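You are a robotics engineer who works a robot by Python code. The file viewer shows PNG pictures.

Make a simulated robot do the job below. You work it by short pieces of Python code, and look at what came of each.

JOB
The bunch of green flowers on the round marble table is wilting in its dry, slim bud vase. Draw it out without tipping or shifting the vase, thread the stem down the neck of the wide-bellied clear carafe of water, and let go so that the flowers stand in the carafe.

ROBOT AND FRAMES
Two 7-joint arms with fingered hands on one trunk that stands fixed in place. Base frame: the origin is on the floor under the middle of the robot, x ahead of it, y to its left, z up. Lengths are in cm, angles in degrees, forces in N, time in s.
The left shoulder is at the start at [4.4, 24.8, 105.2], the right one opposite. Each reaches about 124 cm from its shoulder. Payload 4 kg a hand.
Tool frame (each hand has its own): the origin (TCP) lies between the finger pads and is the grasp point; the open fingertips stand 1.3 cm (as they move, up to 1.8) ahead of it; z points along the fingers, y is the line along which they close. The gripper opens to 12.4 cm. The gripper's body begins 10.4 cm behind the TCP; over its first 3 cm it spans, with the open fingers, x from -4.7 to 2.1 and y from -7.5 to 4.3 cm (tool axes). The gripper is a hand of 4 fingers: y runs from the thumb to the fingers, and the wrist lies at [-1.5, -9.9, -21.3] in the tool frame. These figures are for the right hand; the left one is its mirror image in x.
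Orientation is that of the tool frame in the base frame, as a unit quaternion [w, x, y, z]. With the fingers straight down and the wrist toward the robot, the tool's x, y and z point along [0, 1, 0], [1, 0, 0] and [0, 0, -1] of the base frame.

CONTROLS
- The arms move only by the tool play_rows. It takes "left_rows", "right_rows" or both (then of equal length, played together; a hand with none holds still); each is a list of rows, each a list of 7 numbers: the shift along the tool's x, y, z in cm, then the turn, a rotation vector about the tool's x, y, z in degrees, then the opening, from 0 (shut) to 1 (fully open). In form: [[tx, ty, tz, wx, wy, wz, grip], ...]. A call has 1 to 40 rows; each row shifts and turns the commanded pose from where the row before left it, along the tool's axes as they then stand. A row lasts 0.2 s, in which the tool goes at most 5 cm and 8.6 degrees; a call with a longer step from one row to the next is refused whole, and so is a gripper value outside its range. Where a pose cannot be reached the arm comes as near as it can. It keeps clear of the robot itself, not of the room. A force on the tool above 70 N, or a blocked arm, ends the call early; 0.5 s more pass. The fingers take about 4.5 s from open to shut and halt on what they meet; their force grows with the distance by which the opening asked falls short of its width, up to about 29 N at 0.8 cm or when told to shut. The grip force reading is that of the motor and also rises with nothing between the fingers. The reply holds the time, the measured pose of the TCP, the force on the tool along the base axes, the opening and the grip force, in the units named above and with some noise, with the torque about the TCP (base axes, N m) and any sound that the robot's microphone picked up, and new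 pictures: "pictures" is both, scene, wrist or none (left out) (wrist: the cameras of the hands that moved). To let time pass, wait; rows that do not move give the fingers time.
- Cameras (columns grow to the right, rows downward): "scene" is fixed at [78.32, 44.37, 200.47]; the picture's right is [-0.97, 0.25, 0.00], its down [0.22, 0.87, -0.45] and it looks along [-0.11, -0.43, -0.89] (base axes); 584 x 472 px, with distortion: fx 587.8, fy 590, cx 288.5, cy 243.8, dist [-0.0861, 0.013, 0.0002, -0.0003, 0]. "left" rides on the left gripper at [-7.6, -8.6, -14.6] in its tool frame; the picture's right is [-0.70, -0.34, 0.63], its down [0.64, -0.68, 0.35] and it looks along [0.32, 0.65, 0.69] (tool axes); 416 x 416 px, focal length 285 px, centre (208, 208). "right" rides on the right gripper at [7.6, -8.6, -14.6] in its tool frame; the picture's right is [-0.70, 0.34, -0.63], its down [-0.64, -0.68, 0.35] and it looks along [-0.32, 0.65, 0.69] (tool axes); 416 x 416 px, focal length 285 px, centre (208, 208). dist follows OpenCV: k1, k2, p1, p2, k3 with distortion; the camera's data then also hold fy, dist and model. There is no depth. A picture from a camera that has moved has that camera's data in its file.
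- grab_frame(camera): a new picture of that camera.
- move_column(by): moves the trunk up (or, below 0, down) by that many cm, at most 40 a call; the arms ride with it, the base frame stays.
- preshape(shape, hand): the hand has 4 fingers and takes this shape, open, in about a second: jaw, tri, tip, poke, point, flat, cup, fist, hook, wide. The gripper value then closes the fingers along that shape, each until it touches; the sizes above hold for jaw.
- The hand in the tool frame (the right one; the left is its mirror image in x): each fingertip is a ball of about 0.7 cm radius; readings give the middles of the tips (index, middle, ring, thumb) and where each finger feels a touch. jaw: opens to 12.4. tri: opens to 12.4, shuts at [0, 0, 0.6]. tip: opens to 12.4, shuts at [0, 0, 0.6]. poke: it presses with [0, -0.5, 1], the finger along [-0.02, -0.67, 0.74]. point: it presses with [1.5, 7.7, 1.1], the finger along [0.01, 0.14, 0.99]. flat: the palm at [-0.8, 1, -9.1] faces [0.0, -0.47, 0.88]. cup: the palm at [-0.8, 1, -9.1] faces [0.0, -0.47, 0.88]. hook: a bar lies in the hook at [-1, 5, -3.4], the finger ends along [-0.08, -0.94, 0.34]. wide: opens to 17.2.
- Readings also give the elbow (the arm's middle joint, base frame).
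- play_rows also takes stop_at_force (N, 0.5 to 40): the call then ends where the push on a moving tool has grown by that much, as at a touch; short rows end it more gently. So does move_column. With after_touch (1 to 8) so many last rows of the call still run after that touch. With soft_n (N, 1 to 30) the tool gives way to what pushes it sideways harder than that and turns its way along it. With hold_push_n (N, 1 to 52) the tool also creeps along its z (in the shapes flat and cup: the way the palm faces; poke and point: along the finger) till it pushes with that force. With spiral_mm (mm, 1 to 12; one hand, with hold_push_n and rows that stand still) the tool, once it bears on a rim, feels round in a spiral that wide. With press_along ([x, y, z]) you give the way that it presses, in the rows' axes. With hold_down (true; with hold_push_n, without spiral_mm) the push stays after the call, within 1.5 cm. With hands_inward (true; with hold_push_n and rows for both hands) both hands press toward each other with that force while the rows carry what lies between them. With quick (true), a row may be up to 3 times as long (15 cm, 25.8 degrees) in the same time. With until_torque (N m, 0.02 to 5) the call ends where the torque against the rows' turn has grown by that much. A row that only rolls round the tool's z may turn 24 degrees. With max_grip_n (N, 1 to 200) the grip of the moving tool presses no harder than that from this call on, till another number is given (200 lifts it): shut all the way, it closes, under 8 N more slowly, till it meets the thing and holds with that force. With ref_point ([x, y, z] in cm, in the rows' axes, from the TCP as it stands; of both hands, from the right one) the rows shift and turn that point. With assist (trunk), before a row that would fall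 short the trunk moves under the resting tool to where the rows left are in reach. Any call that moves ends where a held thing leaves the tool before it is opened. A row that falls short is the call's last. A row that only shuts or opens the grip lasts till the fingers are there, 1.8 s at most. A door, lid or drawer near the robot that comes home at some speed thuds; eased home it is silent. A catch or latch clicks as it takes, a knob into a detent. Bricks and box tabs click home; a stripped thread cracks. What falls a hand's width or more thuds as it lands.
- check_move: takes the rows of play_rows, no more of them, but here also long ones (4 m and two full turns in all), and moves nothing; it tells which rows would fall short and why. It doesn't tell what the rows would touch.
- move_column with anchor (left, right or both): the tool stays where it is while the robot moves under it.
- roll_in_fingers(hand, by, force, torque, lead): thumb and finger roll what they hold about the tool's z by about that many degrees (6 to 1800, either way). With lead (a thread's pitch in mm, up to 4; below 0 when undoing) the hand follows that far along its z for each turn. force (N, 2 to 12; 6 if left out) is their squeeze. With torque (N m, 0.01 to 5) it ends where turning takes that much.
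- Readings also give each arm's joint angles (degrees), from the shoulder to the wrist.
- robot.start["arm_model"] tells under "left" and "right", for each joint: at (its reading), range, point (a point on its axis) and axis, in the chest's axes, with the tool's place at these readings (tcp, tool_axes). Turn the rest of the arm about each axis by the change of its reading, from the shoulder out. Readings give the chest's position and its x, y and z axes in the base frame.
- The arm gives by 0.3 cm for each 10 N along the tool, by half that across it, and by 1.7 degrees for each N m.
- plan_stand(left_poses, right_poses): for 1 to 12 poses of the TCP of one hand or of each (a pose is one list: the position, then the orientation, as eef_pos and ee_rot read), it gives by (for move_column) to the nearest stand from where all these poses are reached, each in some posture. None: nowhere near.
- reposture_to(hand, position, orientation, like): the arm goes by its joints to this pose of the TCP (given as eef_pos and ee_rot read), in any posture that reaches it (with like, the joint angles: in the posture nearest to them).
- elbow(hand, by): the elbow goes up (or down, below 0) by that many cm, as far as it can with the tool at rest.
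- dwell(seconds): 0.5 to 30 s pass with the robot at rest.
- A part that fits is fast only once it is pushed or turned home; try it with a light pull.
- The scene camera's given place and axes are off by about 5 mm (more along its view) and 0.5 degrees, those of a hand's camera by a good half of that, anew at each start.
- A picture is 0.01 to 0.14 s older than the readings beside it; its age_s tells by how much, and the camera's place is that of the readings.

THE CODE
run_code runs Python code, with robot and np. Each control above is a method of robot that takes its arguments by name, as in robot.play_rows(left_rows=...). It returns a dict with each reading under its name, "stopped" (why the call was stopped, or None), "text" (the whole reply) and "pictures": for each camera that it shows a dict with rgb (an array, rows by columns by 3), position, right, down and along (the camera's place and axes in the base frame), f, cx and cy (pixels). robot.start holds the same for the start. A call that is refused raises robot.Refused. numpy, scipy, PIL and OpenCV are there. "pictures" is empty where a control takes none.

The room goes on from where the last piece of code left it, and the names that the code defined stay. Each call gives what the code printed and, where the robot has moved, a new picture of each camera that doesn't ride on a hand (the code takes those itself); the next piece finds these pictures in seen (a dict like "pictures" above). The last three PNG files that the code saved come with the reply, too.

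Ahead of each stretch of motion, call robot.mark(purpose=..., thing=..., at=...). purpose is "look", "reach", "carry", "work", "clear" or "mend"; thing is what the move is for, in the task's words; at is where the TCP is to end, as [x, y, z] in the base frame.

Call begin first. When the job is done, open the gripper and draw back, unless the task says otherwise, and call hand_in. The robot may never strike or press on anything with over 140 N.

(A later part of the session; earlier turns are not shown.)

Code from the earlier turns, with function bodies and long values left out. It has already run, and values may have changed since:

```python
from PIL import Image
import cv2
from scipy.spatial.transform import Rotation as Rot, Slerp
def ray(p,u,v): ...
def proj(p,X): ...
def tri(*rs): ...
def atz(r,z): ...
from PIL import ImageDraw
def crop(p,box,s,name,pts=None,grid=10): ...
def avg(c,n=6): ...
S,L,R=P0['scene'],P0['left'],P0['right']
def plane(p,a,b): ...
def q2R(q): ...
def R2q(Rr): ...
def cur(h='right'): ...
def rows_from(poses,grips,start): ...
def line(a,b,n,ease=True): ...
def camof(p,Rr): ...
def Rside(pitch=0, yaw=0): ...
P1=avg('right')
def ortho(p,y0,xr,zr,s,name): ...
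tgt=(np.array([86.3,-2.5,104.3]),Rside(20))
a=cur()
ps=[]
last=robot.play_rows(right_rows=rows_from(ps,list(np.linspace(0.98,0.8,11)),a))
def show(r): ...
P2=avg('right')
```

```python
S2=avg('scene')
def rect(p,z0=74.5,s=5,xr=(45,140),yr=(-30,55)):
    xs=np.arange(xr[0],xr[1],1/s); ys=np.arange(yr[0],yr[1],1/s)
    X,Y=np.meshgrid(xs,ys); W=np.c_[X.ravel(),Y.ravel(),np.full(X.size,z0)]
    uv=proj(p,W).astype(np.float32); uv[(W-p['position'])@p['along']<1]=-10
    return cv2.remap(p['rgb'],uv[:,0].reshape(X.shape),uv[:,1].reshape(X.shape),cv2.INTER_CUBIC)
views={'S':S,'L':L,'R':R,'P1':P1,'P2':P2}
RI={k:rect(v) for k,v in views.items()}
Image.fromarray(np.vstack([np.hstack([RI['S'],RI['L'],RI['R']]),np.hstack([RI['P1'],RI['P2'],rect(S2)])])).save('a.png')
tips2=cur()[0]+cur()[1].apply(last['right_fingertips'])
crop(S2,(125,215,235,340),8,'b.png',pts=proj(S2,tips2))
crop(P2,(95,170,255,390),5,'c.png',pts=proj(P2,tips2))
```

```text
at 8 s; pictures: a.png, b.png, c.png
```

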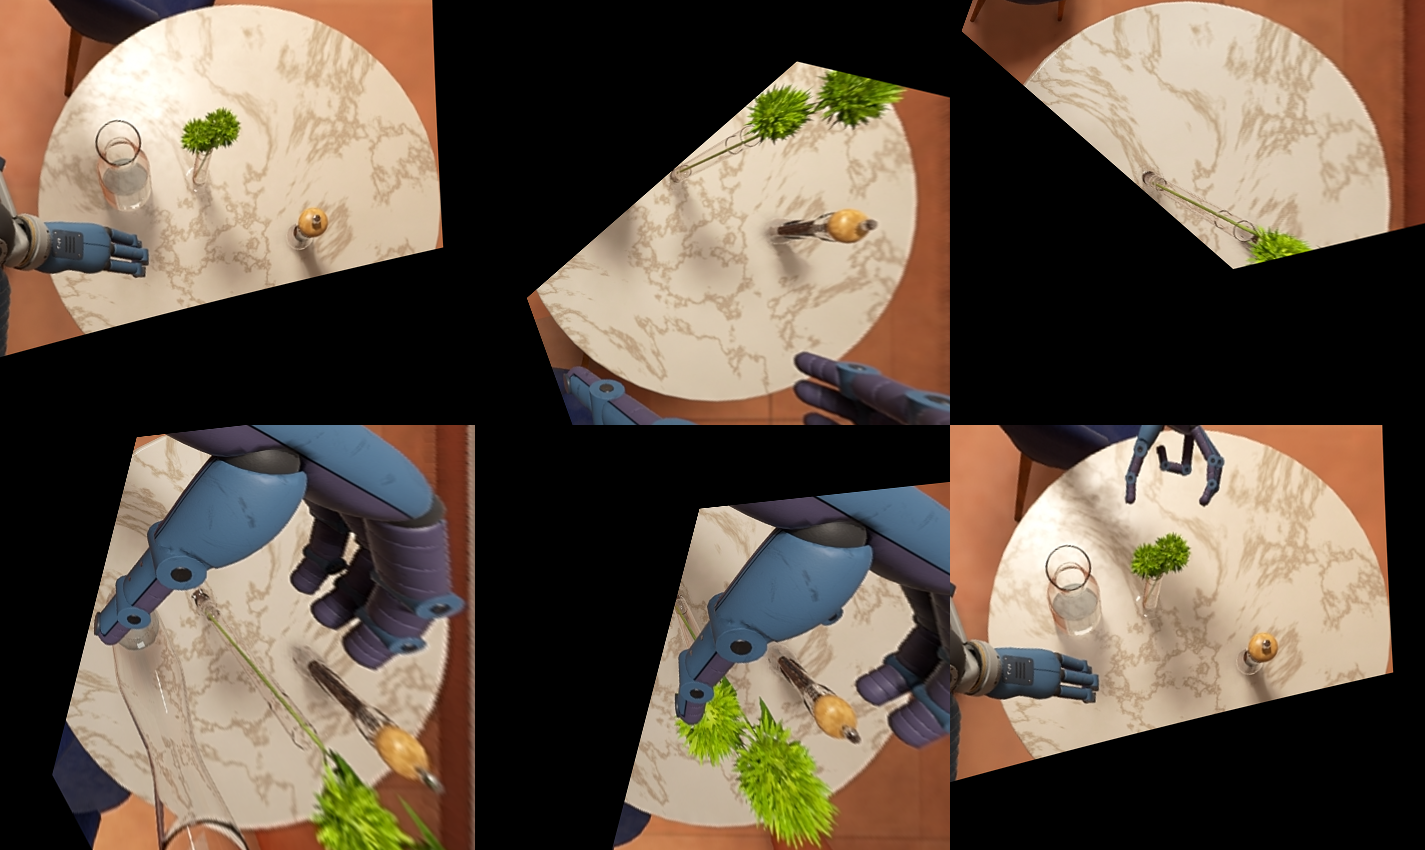

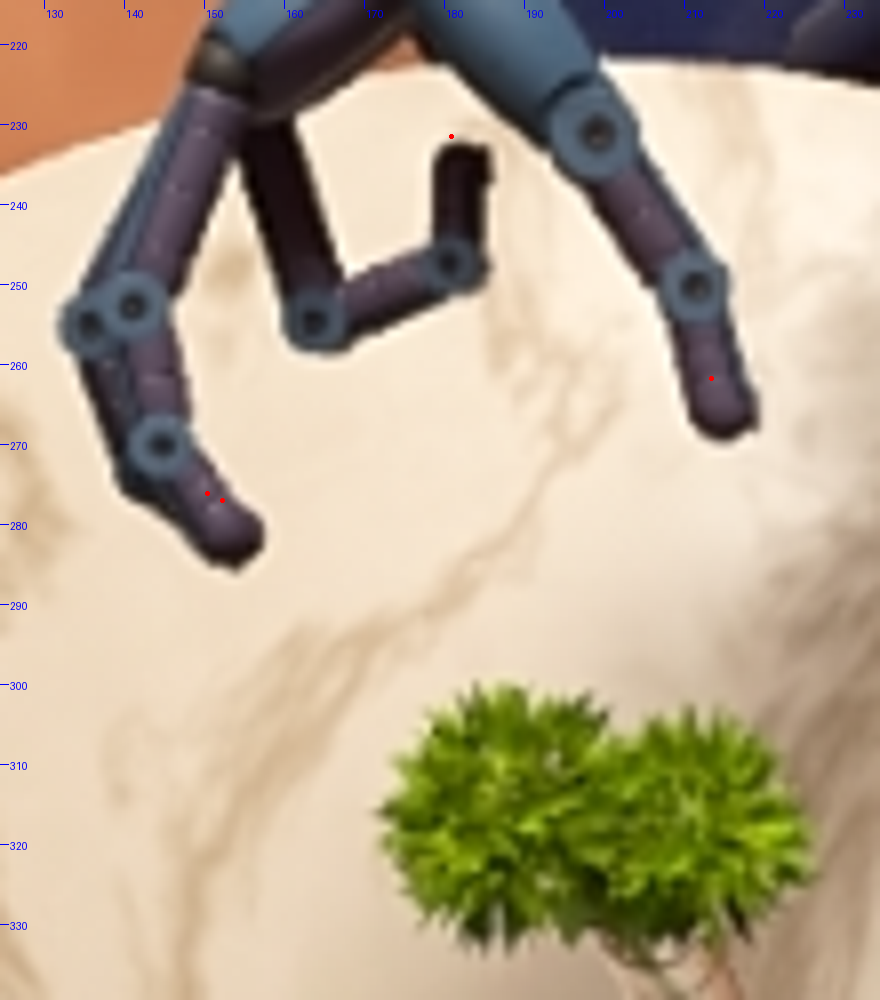

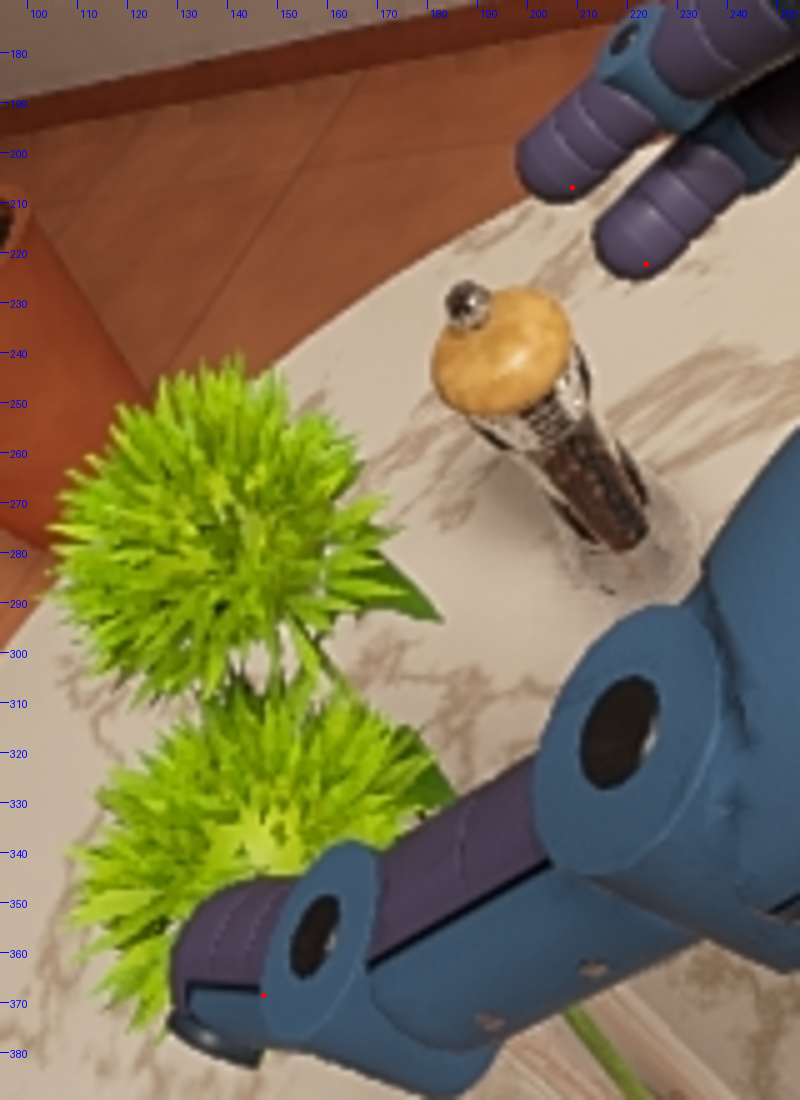

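```python
from scipy.optimize import least_squares
def hp(im):
    g=cv2.cvtColor(im,cv2.COLOR_RGB2GRAY).astype(np.float32); return cv2.GaussianBlur(g,(0,0),1.0)-cv2.GaussianBlur(g,(0,0),6)
def ok(im):
    f=im.astype(int); return (f[...,0]>120)&(f[...,2]>90)&(f[...,0]>=f[...,2])&(f[...,0]-f[...,1]<40)
H={k:hp(v) for k,v in RI.items()}; M={k:ok(v) for k,v in RI.items()}
matches=[]
h=14
for a_,b_ in [('S','L'),('S','R'),('S','P1'),('S','P2'),('L','R'),('L','P1'),('L','P2'),('R','P1')]:
    n=0
    for y in range(30,395,14):
        for x in range(30,445,14):
            if not(M[a_][y-h-3:y+h+3,x-h-3:x+h+3].all() and M[b_][y-h-3:y+h+3,x-h-3:x+h+3].all()): continue
            T=H[a_][y-h:y+h+1,x-h:x+h+1]
            if T.std()<2: continue
            c=cv2.matchTemplate(H[b_][y-h-10:y+h+11,x-h-10:x+h+11],T,cv2.TM_CCOEFF_NORMED)
            j,i=np.unravel_index(c.argmax(),c.shape)
            if c.max()<0.8 or min(i,j)==0 or max(i,j)==20: continue
            dx=i-10+0.5*(c[j,i-1]-c[j,i+1])/(c[j,i-1]-2*c[j,i]+c[j,i+1]); dy=j-10+0.5*(c[j-1,i]-c[j+1,i])/(c[j-1,i]-2*c[j,i]+c[j+1,i])
            matches.append((a_,proj(views[a_],[45+x/5,-30+y/5,74.5])[0],b_,proj(views[b_],[45+(x+dx)/5,-30+(y+dy)/5,74.5])[0])); n+=1
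    print(a_,b_,n)
def corr(p,e):
    q=dict(p); C=np.c_[p['right'],p['down'],p['along']]
    q['position']=p['position']+C@e[:3]; C2=C@Rot.from_rotvec(e[3:],degrees=True).as_matrix()
    q['right'],q['down'],q['along']=C2.T; return q
idx={'S':0,'L':6,'R':12,'P1':12,'P2':12}
def res(e):
    V={k:corr(v,e[idx[k]:idx[k]+6]) for k,v in views.items()}; r=[]
    for a_,ua,b_,ub in matches: r+=list((atz(ray(V[a_],*ua),e[18])-atz(ray(V[b_],*ub),e[18]))[:2]/0.2)
    r+=list((proj(V['S'],tips2[[0,3]])-[[151.3,279.8],[214.5,265.3]]).ravel()/0.7)
    r+=list((proj(V['P2'],tips2[[0,1]])-[[206.5,201.2],[221.7,217]]).ravel()/1.5)
    r+=list(e[:6]/0.5)+list(e[6:18]/0.3)
    return np.array(r)
sol=least_squares(res,np.r_[np.zeros(18),74.5],loss='soft_l1'); E=sol.x; print(E.round(2),np.sqrt(np.mean(sol.fun[:-26]**2))*0.2,sol.fun[-26:-18].round(1))
V={k:corr(v,E[idx[k]:idx[k]+6]) for k,v in views.items()}
def T(**kw):
    X,e=tri(*[ray(V[k],*uv) for k,uv in kw.items()]); return X.round(2),e
print('carafe rim',T(S=(280.3,307.3),P1=(57.2,280.2)))
print('head1',T(L=(383,48),S=(210,317),P1=(125,207)))
print('head2',T(L=(347,12),S=(187,316),P1=(122.5,171),P2=(138,276)))
print('rim',T(L=(383.2,77.2),R=(40.9,28.4),P1=(151,225)))
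print('stem end',T(L=(408,145.5),R=(15.7,100.8),P1=(193,286),S=(220.5,352)))
print('vase bot',T(L=(405,147.5),R=(17.7,106),S=(215.7,354)))
pl=[plane(V['L'],(377.5,75),(406.5,142)),plane(V['R'],(46,24),(17,98)),plane(V['S'],(204,334),(220,351.5)),plane(V['P1'],(151,219),(191,281))]
for z in [77,85,93,102]:
    A=np.array([n[:2] for n,c in pl]);b=np.array([c-n[2]*z for n,c in pl])
    print(z,np.linalg.lstsq(A,b,rcond=None)[:2])
```

```text
S L 67
S R 127
S P1 22
S P2 4
L R 30
L P1 49
L P2 9
R P1 9
[ 5.000e-02 -1.700e-01 -3.700e-01  1.500e-01 -7.000e-02  6.900e-01
  1.900e-01  1.200e-01 -2.100e-01 -1.900e-01  2.000e-02  0.000e+00
  3.000e-02  2.300e-01  1.000e-02 -4.800e-01  3.500e-01  1.200e-01
  7.343e+01] 0.05190910380246501 [ 0.7  0.7 -0.2 -0.3  0.2  0.4 -0.   0. ]
carafe rim (array([70.47,  6.65, 98.19]), [0.02, 0.02])
head1 (array([83.53,  4.94, 97.83]), [0.04, 0.04, 0.01])
head2 (array([ 87.32,   5.13, 101.61]), [0.11, 0.06, 0.11, 0.18])
rim (array([85.13,  4.92, 92.21]), [0.06, 0.06, 0.06])
stem end (array([84.1 ,  5.08, 76.34]), [0.13, 0.09, 0.13, 0.17])
vase bot (array([85.16,  4.87, 74.21]), [0.02, 0.14, 0.16])
77 (array([84.30029473,  4.93095459]), array([0.01098831]))
85 (array([85.21859769,  4.98270547]), array([0.00607155]))
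93 (array([86.13690065,  5.03445635]), array([0.01445062]))
102 (array([87.16999148,  5.09267609]), array([0.03976974]))
at 8 s; pictures: none, as the robot has not moved
```

```python
robot.mark(purpose='reach',thing='bunch of green flowers',at=[86.7,5.0,101.8])
RG=Rside(20)
last=robot.play_rows(right_rows=rows_from(line(cur(),(np.array([86.7,5.0,101.8]),RG),8),0.8,cur()))
show(last)
def look():
    return corr(avg('scene',4),E[0:6]),corr(avg('left',4),E[6:12]),corr(avg('right',4),E[12:18])
S3,L3,P3=look()
crop(S3,(140,255,320,385),6,'a.png')
crop(L3,(266,0,416,170),5,'b.png')
crop(P3,(0,0,416,416),2,'c.png',grid=50,pts=proj(P3,[[87.32,5.13,101.61]]))
```

```text
stopped None
clock 9.6
right_eef_pos [86.69, 4.95, 101.9]
right_ee_rot [-0.405, 0.58, 0.58, 0.404]
right_force [-0.3, -0.5, -0.2]
right_moment [0.03, -0.03, 0.02]
right_grip_width 9.83
right_grip_force 0.1
right_fingertips [[0.85, 5.67, 0.43], [-0.91, 5.61, 0.49], [-2.42, -1.08, -6.69], [-0.04, -5.75, 0.34]]
right_joint angles [69.1, 25.1, -40.9, 95.8, 63.2, -49.6, 75.4]
right_elbow [47.24, -44.87, 83.22]
right joints allow a turn about the tool's z of [130.0, -210.0]
at 10 s; pictures: scene, a.png, b.png, c.png
```

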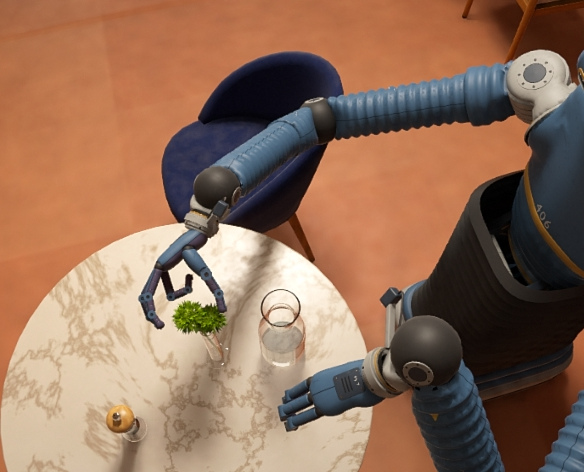

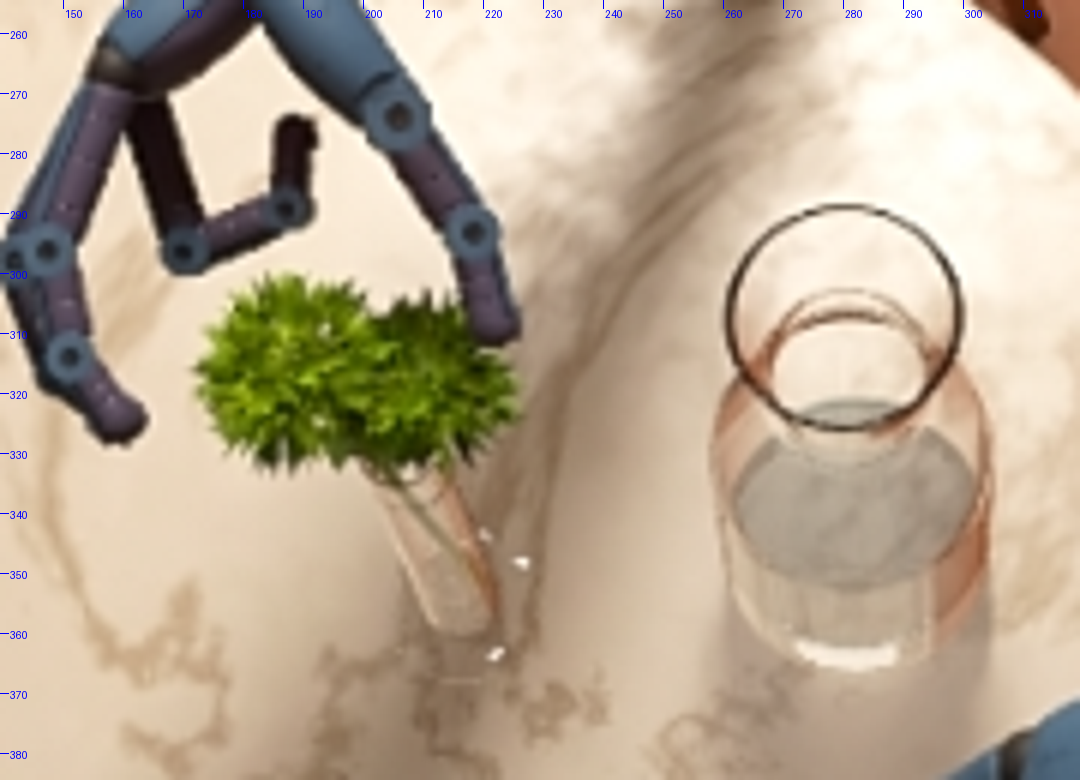

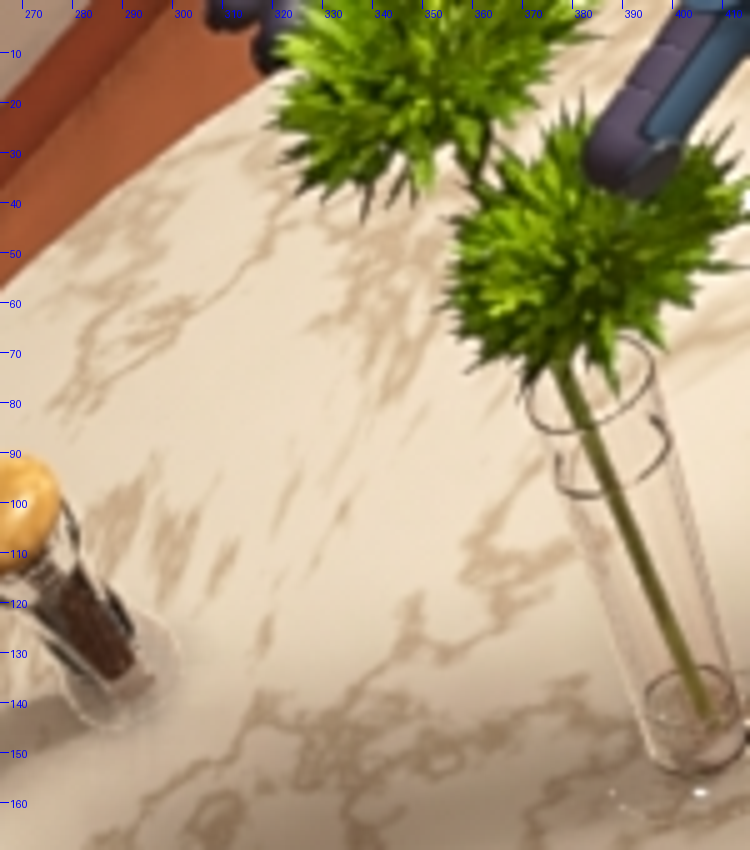

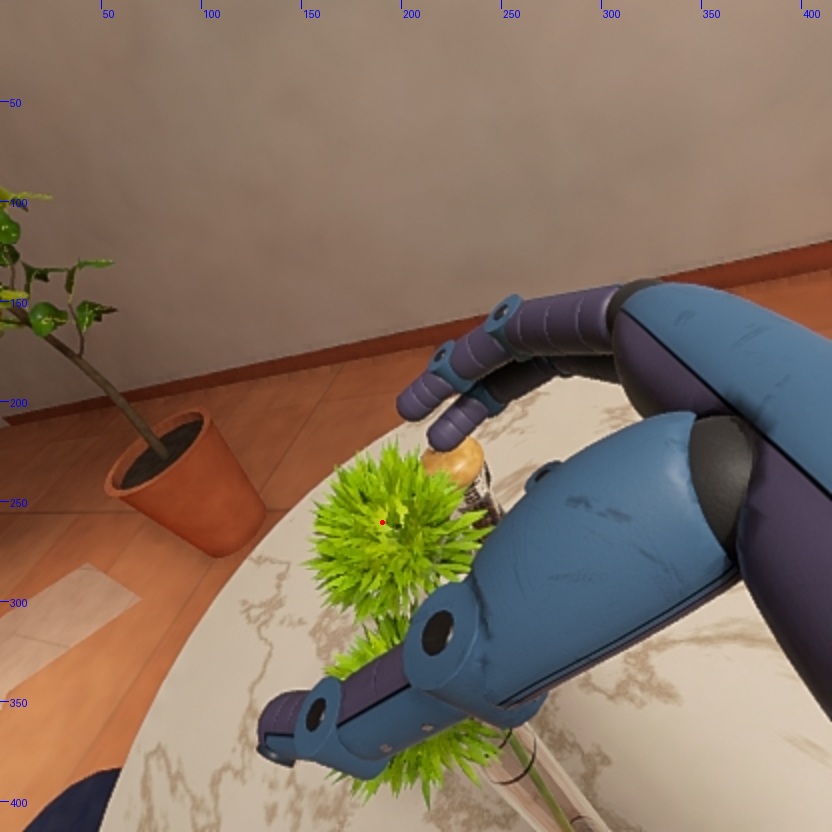

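```python
last=robot.play_rows(right_rows=[[0,0,0,0,0,0,0.5],[0,0,0,0,0,0,0.25],[0,0,0,0,0,0,0.25],[0,0,0,0,0,0,0.25]],max_grip_n=4)
show(last)
S4,L4,P4=look()
crop(S4,(140,255,320,385),6,'a.png')
crop(L4,(266,0,416,170),5,'b.png')
crop(P4,(0,0,416,416),2,'c.png',grid=50,pts=proj(P4,[[87.32,5.13,101.61]]))
```

```text
stopped None
clock 12.3
right_eef_pos [86.67, 4.95, 101.94]
right_ee_rot [-0.404, 0.58, 0.58, 0.404]
right_force [0.5, 0.5, 0.7]
right_moment [0.02, -0.05, 0.01]
right_grip_width 4.77
right_grip_force 4.1
right_fingertips [[0.99, 2.69, 0.46], [-0.82, 3.12, 0.58], [-2.41, -0.97, -7.4], [-0.01, -3.46, 0.57]]
right_joint angles [69.1, 25.1, -40.8, 95.9, 63.2, -49.6, 75.4]
right_elbow [47.24, -44.87, 83.22]
left_mean force [-0.02, -0.15, 0.08]
right_mean force [0.05, 0.03, 0.27]
right_touch [[0.6, 2.23, 0.42], [-0.83, 2.56, 0.48], None, [0.1, -1.53, -1.21]]
right joints allow a turn about the tool's z of [130.0, -210.0]
at 12 s; pictures: scene, a.png, b.png, c.png
```

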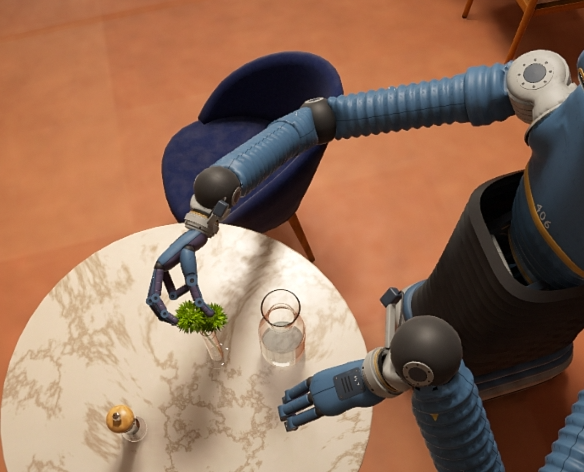

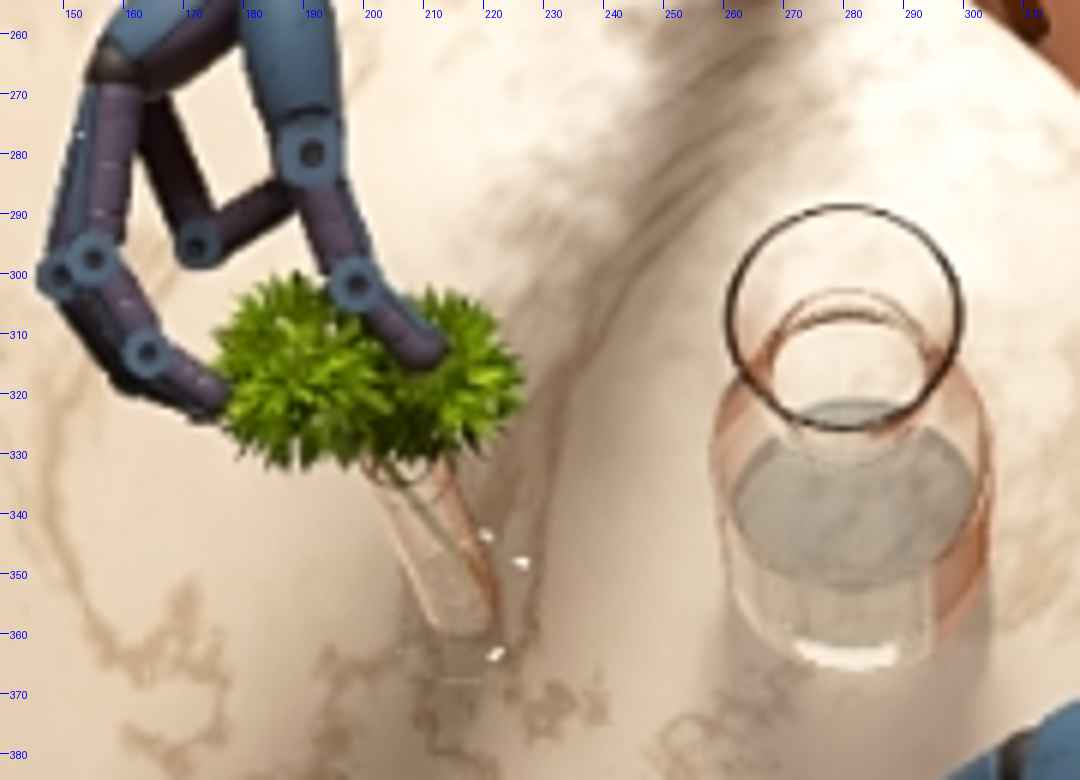

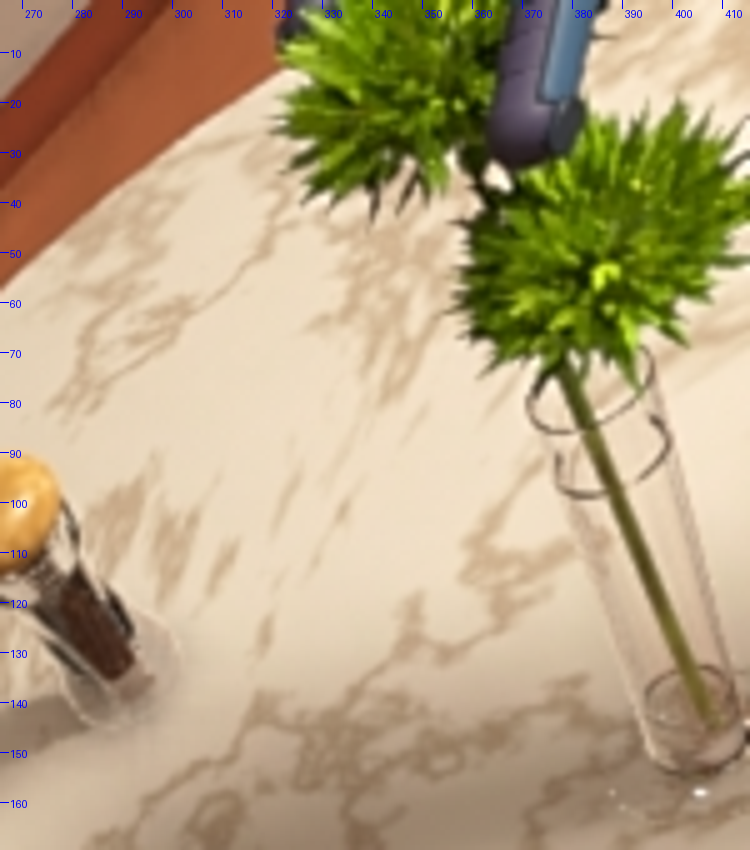

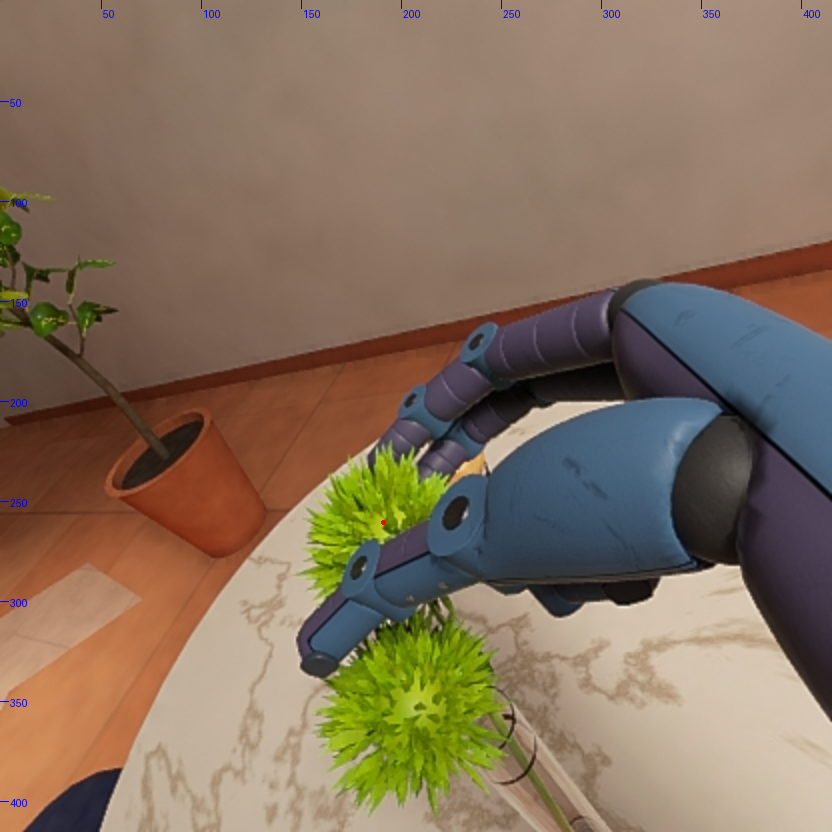

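```python
robot.mark(purpose='carry',thing='bunch of green flowers, drawn out of the bud vase',at=[87.6,4.9,121.0])
a=cur(); G0=a[0].copy()
last=robot.play_rows(right_rows=rows_from(line(a,(G0+[0.6,-0.03,10],a[1]),12),0.25,a))
show(last)
S5,L5,P5=look()
end=np.array([84.2,4.95,76.3])+cur()[0]-G0
crop(S5,(140,255,320,385),6,'a.png',pts=proj(S5,end))
crop(L5,(266,0,416,170),5,'b.png',pts=proj(L5,end))
crop(P5,(0,0,416,416),2,'c.png',grid=50)
```

```text
stopped None
clock 15.3
right_eef_pos [87.22, 5.01, 111.76]
right_ee_rot [-0.407, 0.578, 0.579, 0.406]
right_force [-0.7, 0.1, -1.2]
right_moment [-0.01, 0.0, 0.03]
right_grip_width 4.69
right_grip_force 4.2
right_fingertips [[0.99, 2.69, 0.46], [-0.89, 3.07, 0.57], [-2.38, -0.79, -7.57], [-0.01, -3.46, 0.57]]
right_joint angles [76.9, 23.8, -39.8, 93.2, 66.0, -54.5, 77.6]
right_elbow [50.38, -43.67, 89.38]
right_touch [[0.55, 2.32, 0.39], [-0.84, 2.58, 0.54], None, [0.1, -1.43, -1.23]]
right joints allow a turn about the tool's z of [130.0, -210.0]
at 15 s; pictures: scene, a.png, b.png, c.png
```

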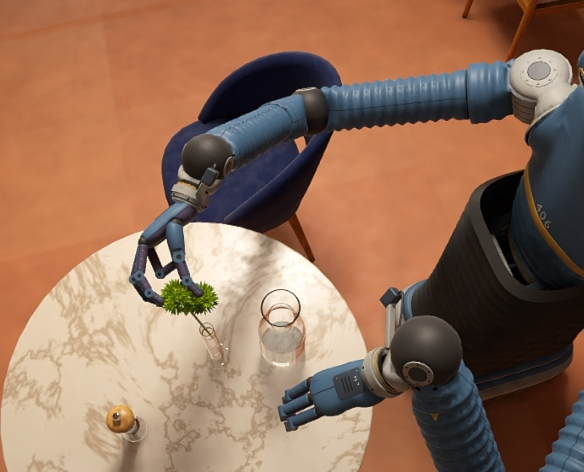

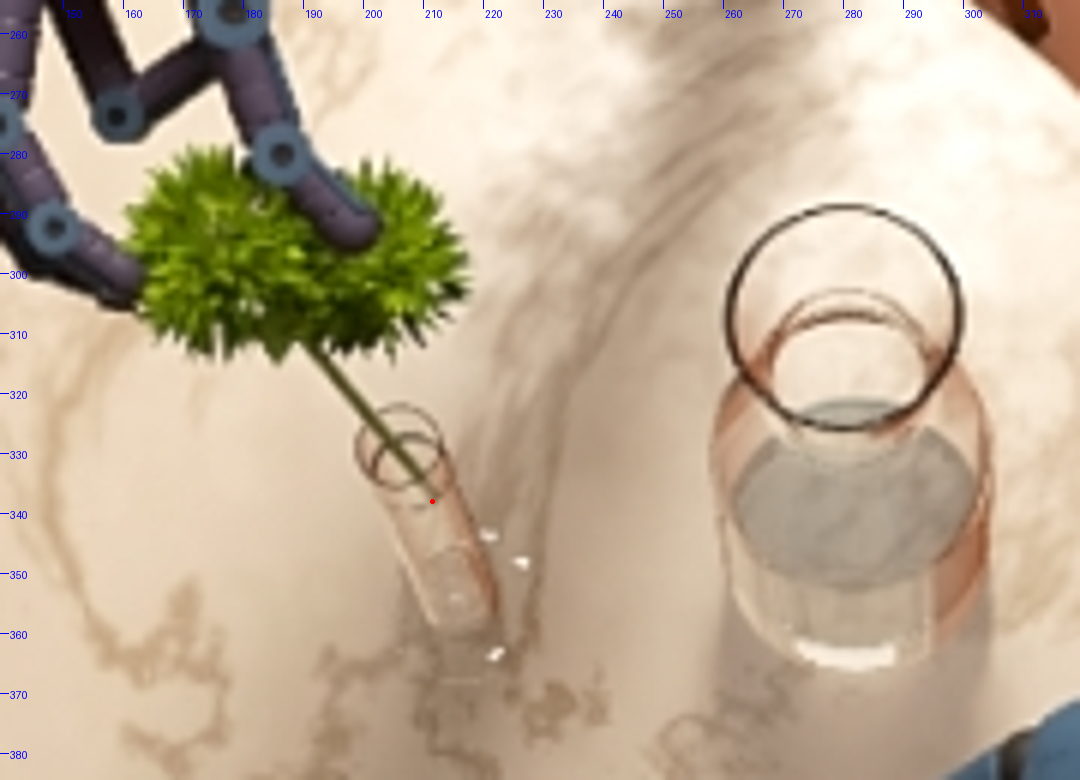

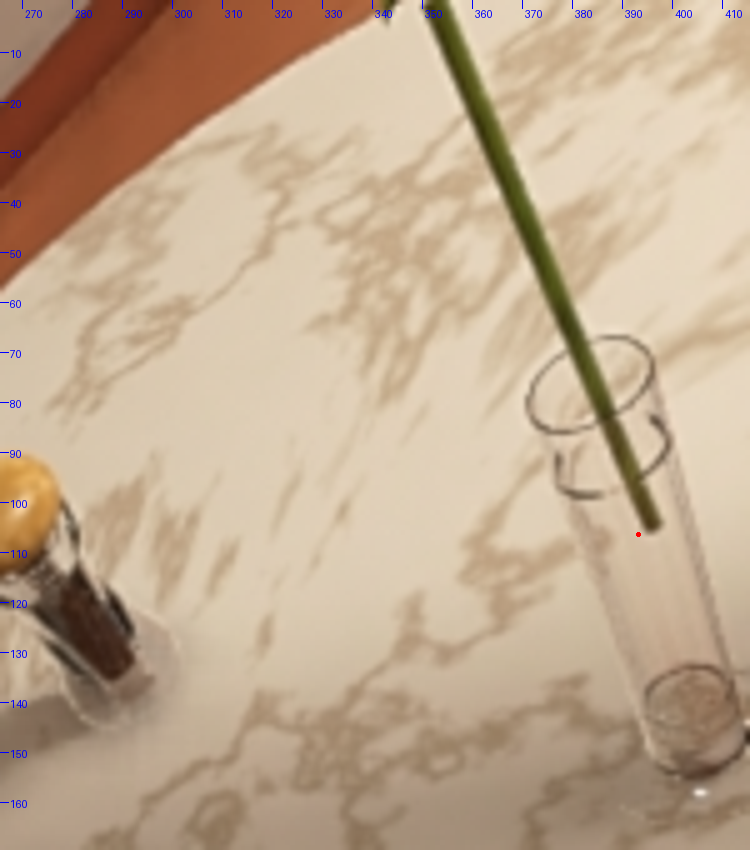

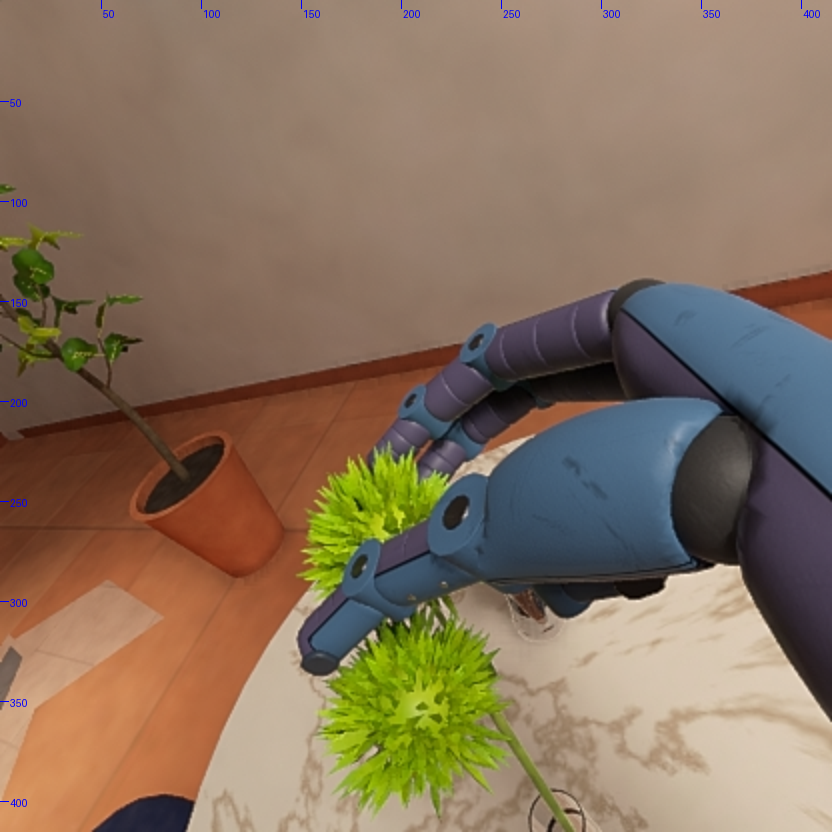

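```python
e5,err=tri(ray(L5,396,105),ray(S5,212.3,337)); print(e5,err)
a=cur(); off=e5-a[0]; print(off)
C=np.array([70.47,6.65,98.19])
goal=C+[0,0,3.3]-off
robot.mark(purpose='carry',thing='bunch of green flowers, to above the carafe',at=[float(v) for v in goal.round(1)])
# path of the stem's end
p1=np.array([85.1,4.9,94.5]); c1=np.array([85.5,4.9,103.5]); c2=np.array([77,5.9,104.5]); p3=C+[0,0,3.3]
pts=[e5+(p1-e5)*s for s in np.linspace(0,1,30)]+[(1-s)**3*p1+3*s*(1-s)**2*c1+3*s*s*(1-s)*c2+s**3*p3 for s in np.linspace(0,1,80)[1:]]
def resample(pts,n):
    pts=np.array(pts); d=np.r_[0,np.cumsum(np.linalg.norm(np.diff(pts,axis=0),axis=1))]
    s=np.arange(1,n+1)/n; s=0.4*s+0.6*(3*s*s-2*s**3)
    return np.array([np.interp(s*d[-1],d,pts[:,k]) for k in range(3)]).T
rows=rows_from([(p-off,a[1]) for p in resample(pts,22)],0.25,a)
ck=robot.check_move(right_rows=rows)['text']; print(ck)
assert 'every row is in reach' in ck
last=robot.play_rows(right_rows=rows)
show(last)
S6,L6,P6=look()
end=cur()[0]+off
crop(S6,(180,205,340,385),6,'a.png',pts=proj(S6,end))
crop(L6,(266,0,416,170),4,'b.png')
crop(P6,(0,0,416,416),2,'c.png',grid=50)
print('chair arm end',tri(ray(V['S'],198,119),ray(V['R'],225,376)))
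for z in (70,75,80): print(atz(ray(V['S'],342,97),z),atz(ray(V['S'],325,150),z),atz(ray(V['S'],310,54),z))
```

```text
[84.53660473  4.8069828  86.24290159] [0.06, 0.06]
[ -2.68339527  -0.2030172  -25.51709841]
every row is in reach
right fingertips at the last pose, as now bent (base frame): [[76.1, 7.5, 127.8], [76.4, 7.0, 126.1], [72.5, -1.3, 127.5], [69.9, 7.3, 126.9]]
stopped None
clock 20.1
right_eef_pos [73.22, 6.7, 127.13]
right_ee_rot [-0.407, 0.578, 0.579, 0.406]
right_force [-0.3, -0.5, -0.8]
right_moment [0.02, -0.04, -0.02]
right_grip_width 4.85
right_grip_force 4.0
right_fingertips [[0.84, 2.86, 0.55], [-0.89, 3.07, 0.57], [-2.38, -0.79, -7.57], [-0.03, -3.33, 0.62]]
right_joint angles [87.0, 24.6, -37.6, 106.8, 64.4, -67.7, 96.1]
right_elbow [52.18, -44.4, 97.77]
right_touch [[0.65, 2.36, 0.4], [-0.81, 2.59, 0.51], None, [0.05, -1.48, -1.14]]
right joints allow a turn about the tool's z of [100.0, -240.0]
chair arm end (array([ 76.31425117, -88.48091284,  40.1169204 ]), [0.05, 0.05])
[ 35.29334404 -60.77035416  70.        ] [ 45.30134075 -44.27699691  70.        ] [ 39.57260723 -79.19538065  70.        ]
[ 36.93538691 -56.75244368  75.        ] [ 46.56102454 -40.88922103  75.        ] [ 41.05115933 -74.47353547  75.        ]
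[ 38.57742979 -52.7345332   80.        ] [ 47.82070833 -37.50144515  80.        ] [ 42.52971143 -69.75169028  80.        ]
at 20 s; pictures: scene, a.png, b.png, c.png
```

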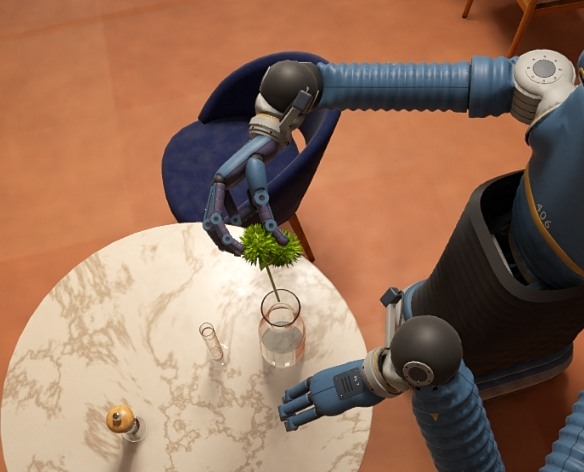

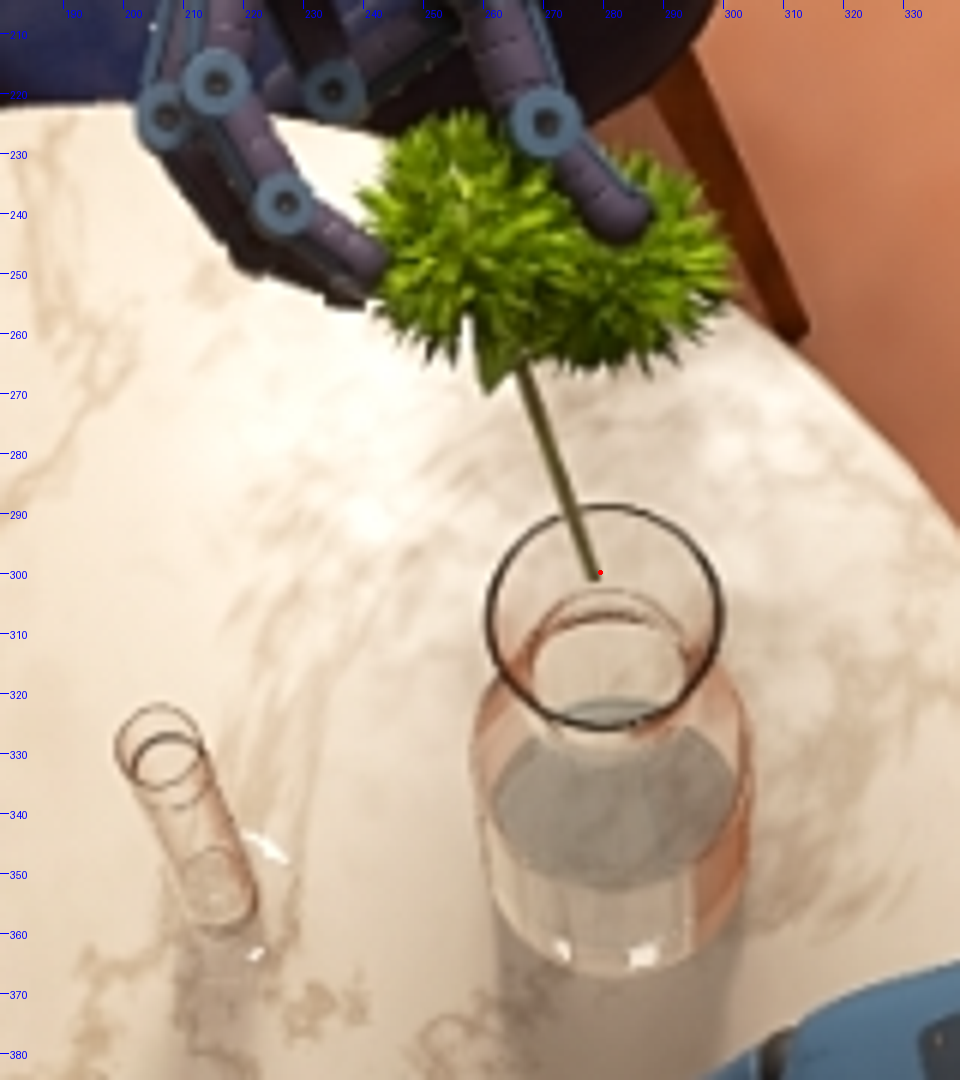

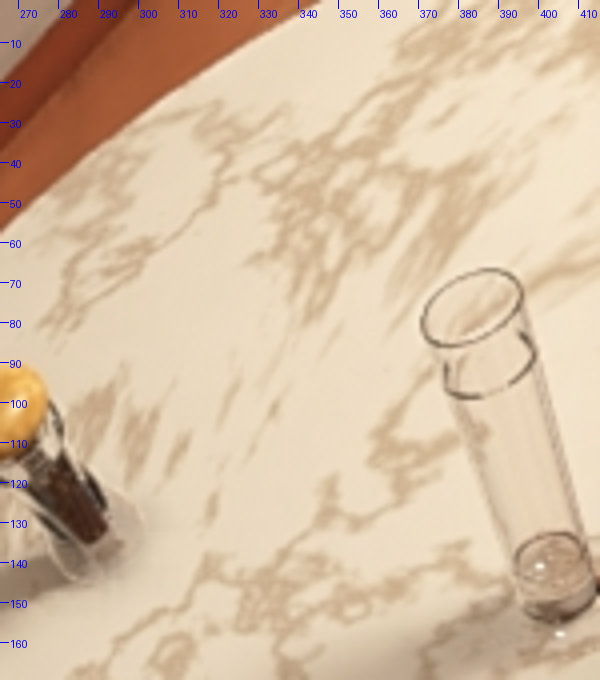

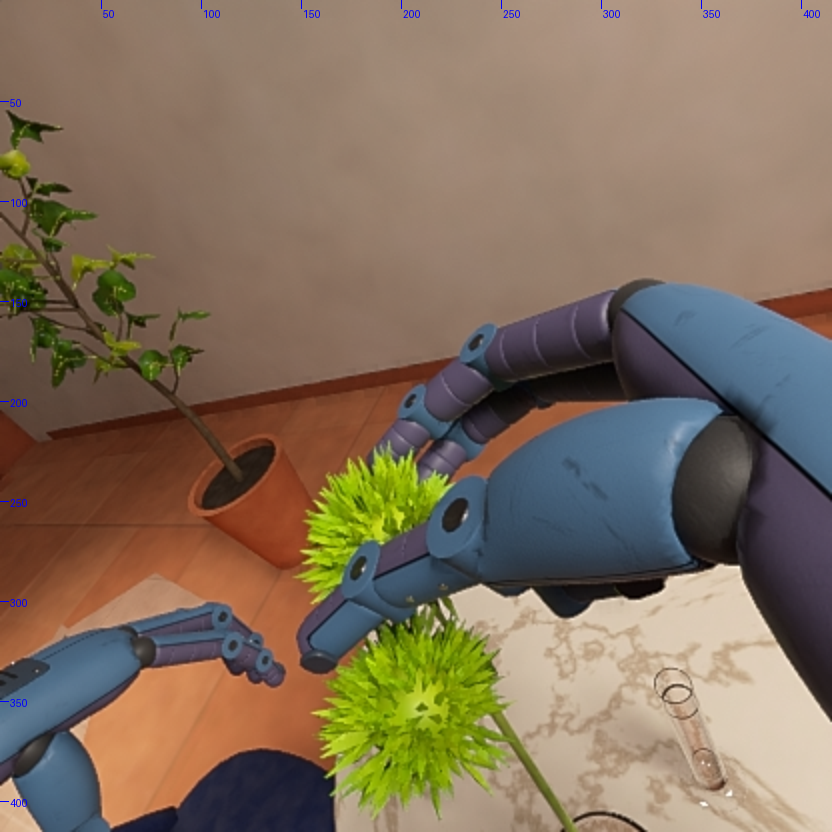

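```python
th=np.linspace(0,2*np.pi,40)
def circ(z,r): return np.c_[C[0]+r*np.cos(th),C[1]+r*np.sin(th),np.full(40,z)]
for z in (73.4,76,77,78,79,80,81): print(z,proj(V['S'],[C[0],C[1],z]).round(1))
W=np.vstack([circ(98.2,3.55),circ(93,2.6),circ(79.7,4.35),circ(73.4,4.7)])
crop(V['P1'],(0,220,200,400),5,'a.png',pts=proj(V['P1'],W))
# chair rim points of the scene picture, put at several heights, into the first right-hand picture
rim=[(240,220),(262,208),(285,185),(305,158),(322,130),(335,105),(338,85)]
im=Image.fromarray((255*(R['rgb']/255.)**0.5).astype(np.uint8)).crop((50,250,300,416)).resize((1000,664),Image.BICUBIC); d=ImageDraw.Draw(im)
for z,col in ((60,'white'),(66,'yellow'),(72,'red'),(78,'green')):
    uv=(proj(V['R'],[atz(ray(V['S'],*p),z) for p in rim])-[50,250])*4
    d.line([tuple(p) for p in uv],fill=col)
    for i,p in enumerate(uv): d.text(tuple(p),str(i),fill=col)
im.save('b.png')
Sg=dict(S); Sg['rgb']=(255*(S['rgb']/255.)**0.5).astype(np.uint8)
crop(Sg,(150,40,360,270),4,'c.png',pts=rim,grid=20)
```

```text
73.4 [[282.5 346.5]]
76 [[282.4 343. ]]
77 [[282.3 341.6]]
78 [[282.2 340.3]]
79 [[282.1 338.9]]
80 [[282.1 337.4]]
81 [[282. 336.]]
at 20 s; pictures: a.png, b.png, c.png
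```

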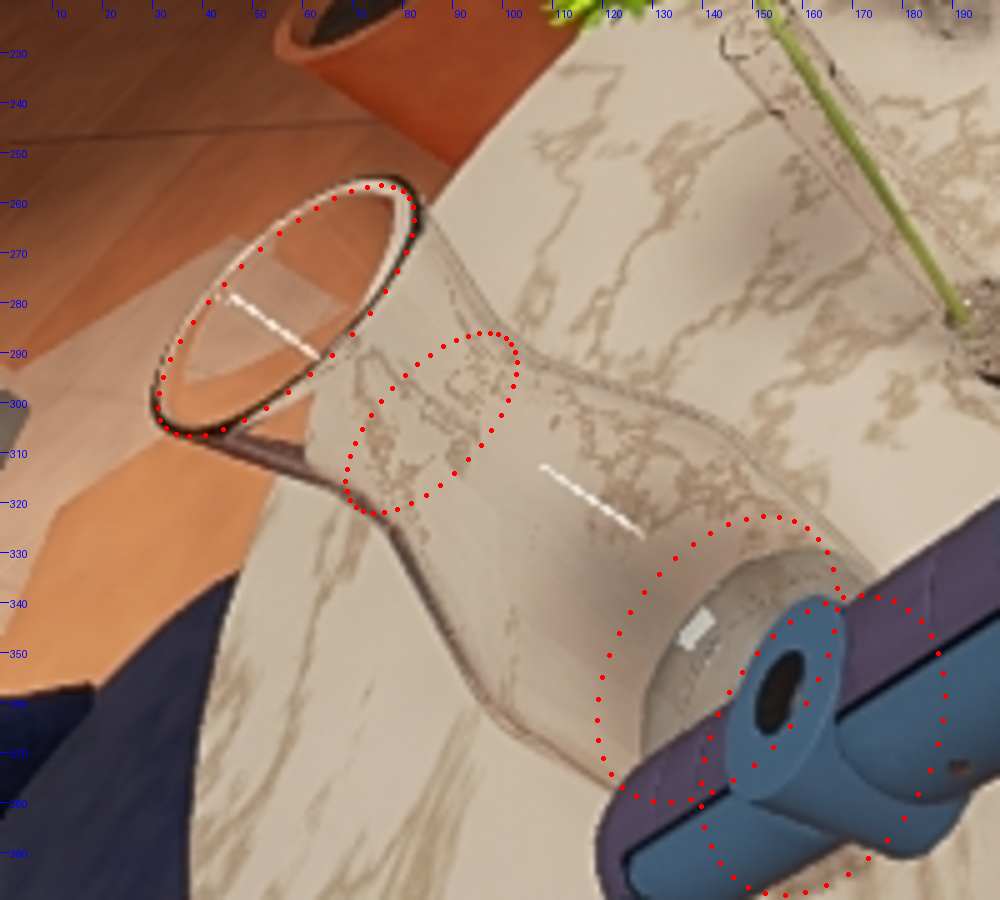

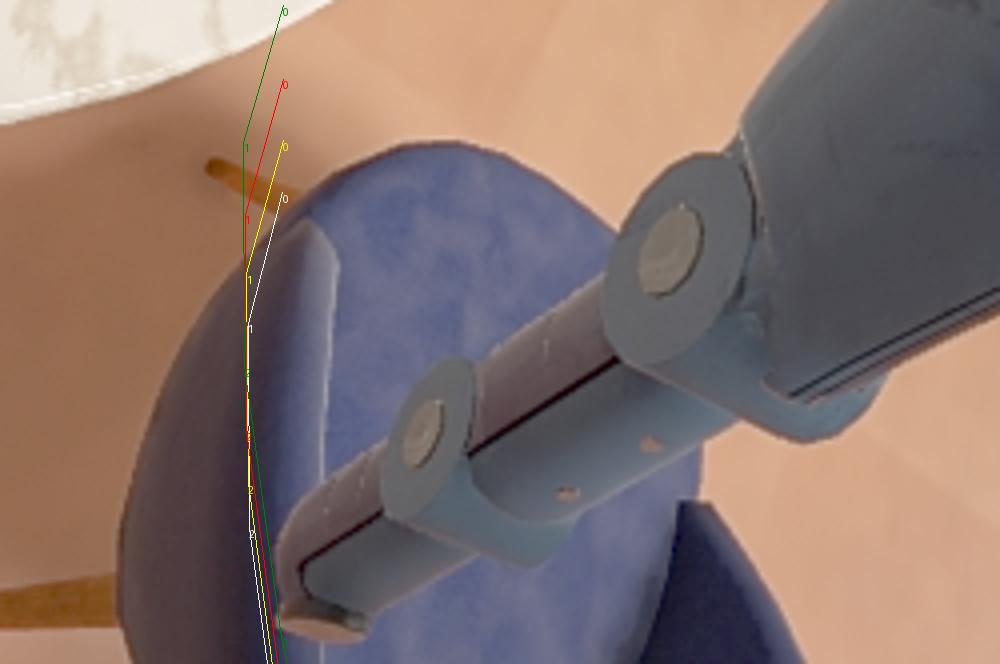

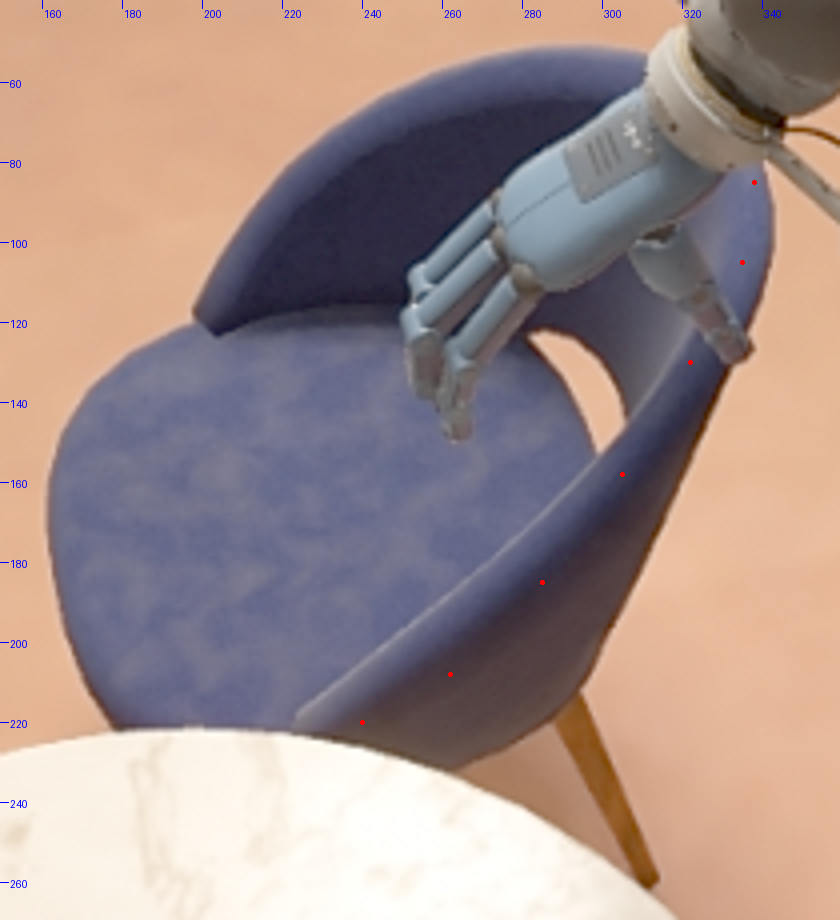

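```python
robot.mark(purpose='carry',thing='bunch of green flowers, stem down the neck of the carafe',at=[73.2,6.7,101.5])
a=cur(); offT=a[1].inv().apply(off)
RF=Rot.from_euler('y',3,degrees=True)*a[1]
last=robot.play_rows(right_rows=rows_from(line(a,(np.array([73.25,6.7,105.5]),RF),18),0.25,a))
show(last)
S7,L7,P7=look()
end=cur()[0]+cur()[1].apply(offT); print(end)
crop(S7,(220,265,330,385),8,'a.png',pts=proj(S7,end))
crop(P7,(116,196,346,416),4,'c.png',grid=20,pts=proj(P7,circ(98.2,3.55)))
```

```text
stopped None
clock 24.1
right_eef_pos [73.33, 6.79, 105.47]
right_ee_rot [-0.42, 0.589, 0.569, 0.391]
right_force [-1.0, -0.6, -0.2]
right_moment [-0.02, 0.01, 0.0]
right_grip_width 4.85
right_grip_force 4.1
right_fingertips [[0.84, 2.86, 0.55], [-0.89, 3.07, 0.57], [-2.38, -0.79, -7.57], [-0.03, -3.33, 0.62]]
right_joint angles [68.2, 29.3, -41.4, 115.0, 55.7, -57.6, 95.0]
right_elbow [45.6, -48.11, 83.3]
right_touch [[0.58, 2.29, 0.35], [-0.81, 2.56, 0.55], None, [0.1, -1.5, -1.22]]
right joints allow a turn about the tool's z of [100.0, -40.0]
[69.38755065  6.51124557 80.11761301]
at 24 s; pictures: scene, a.png, c.png
```

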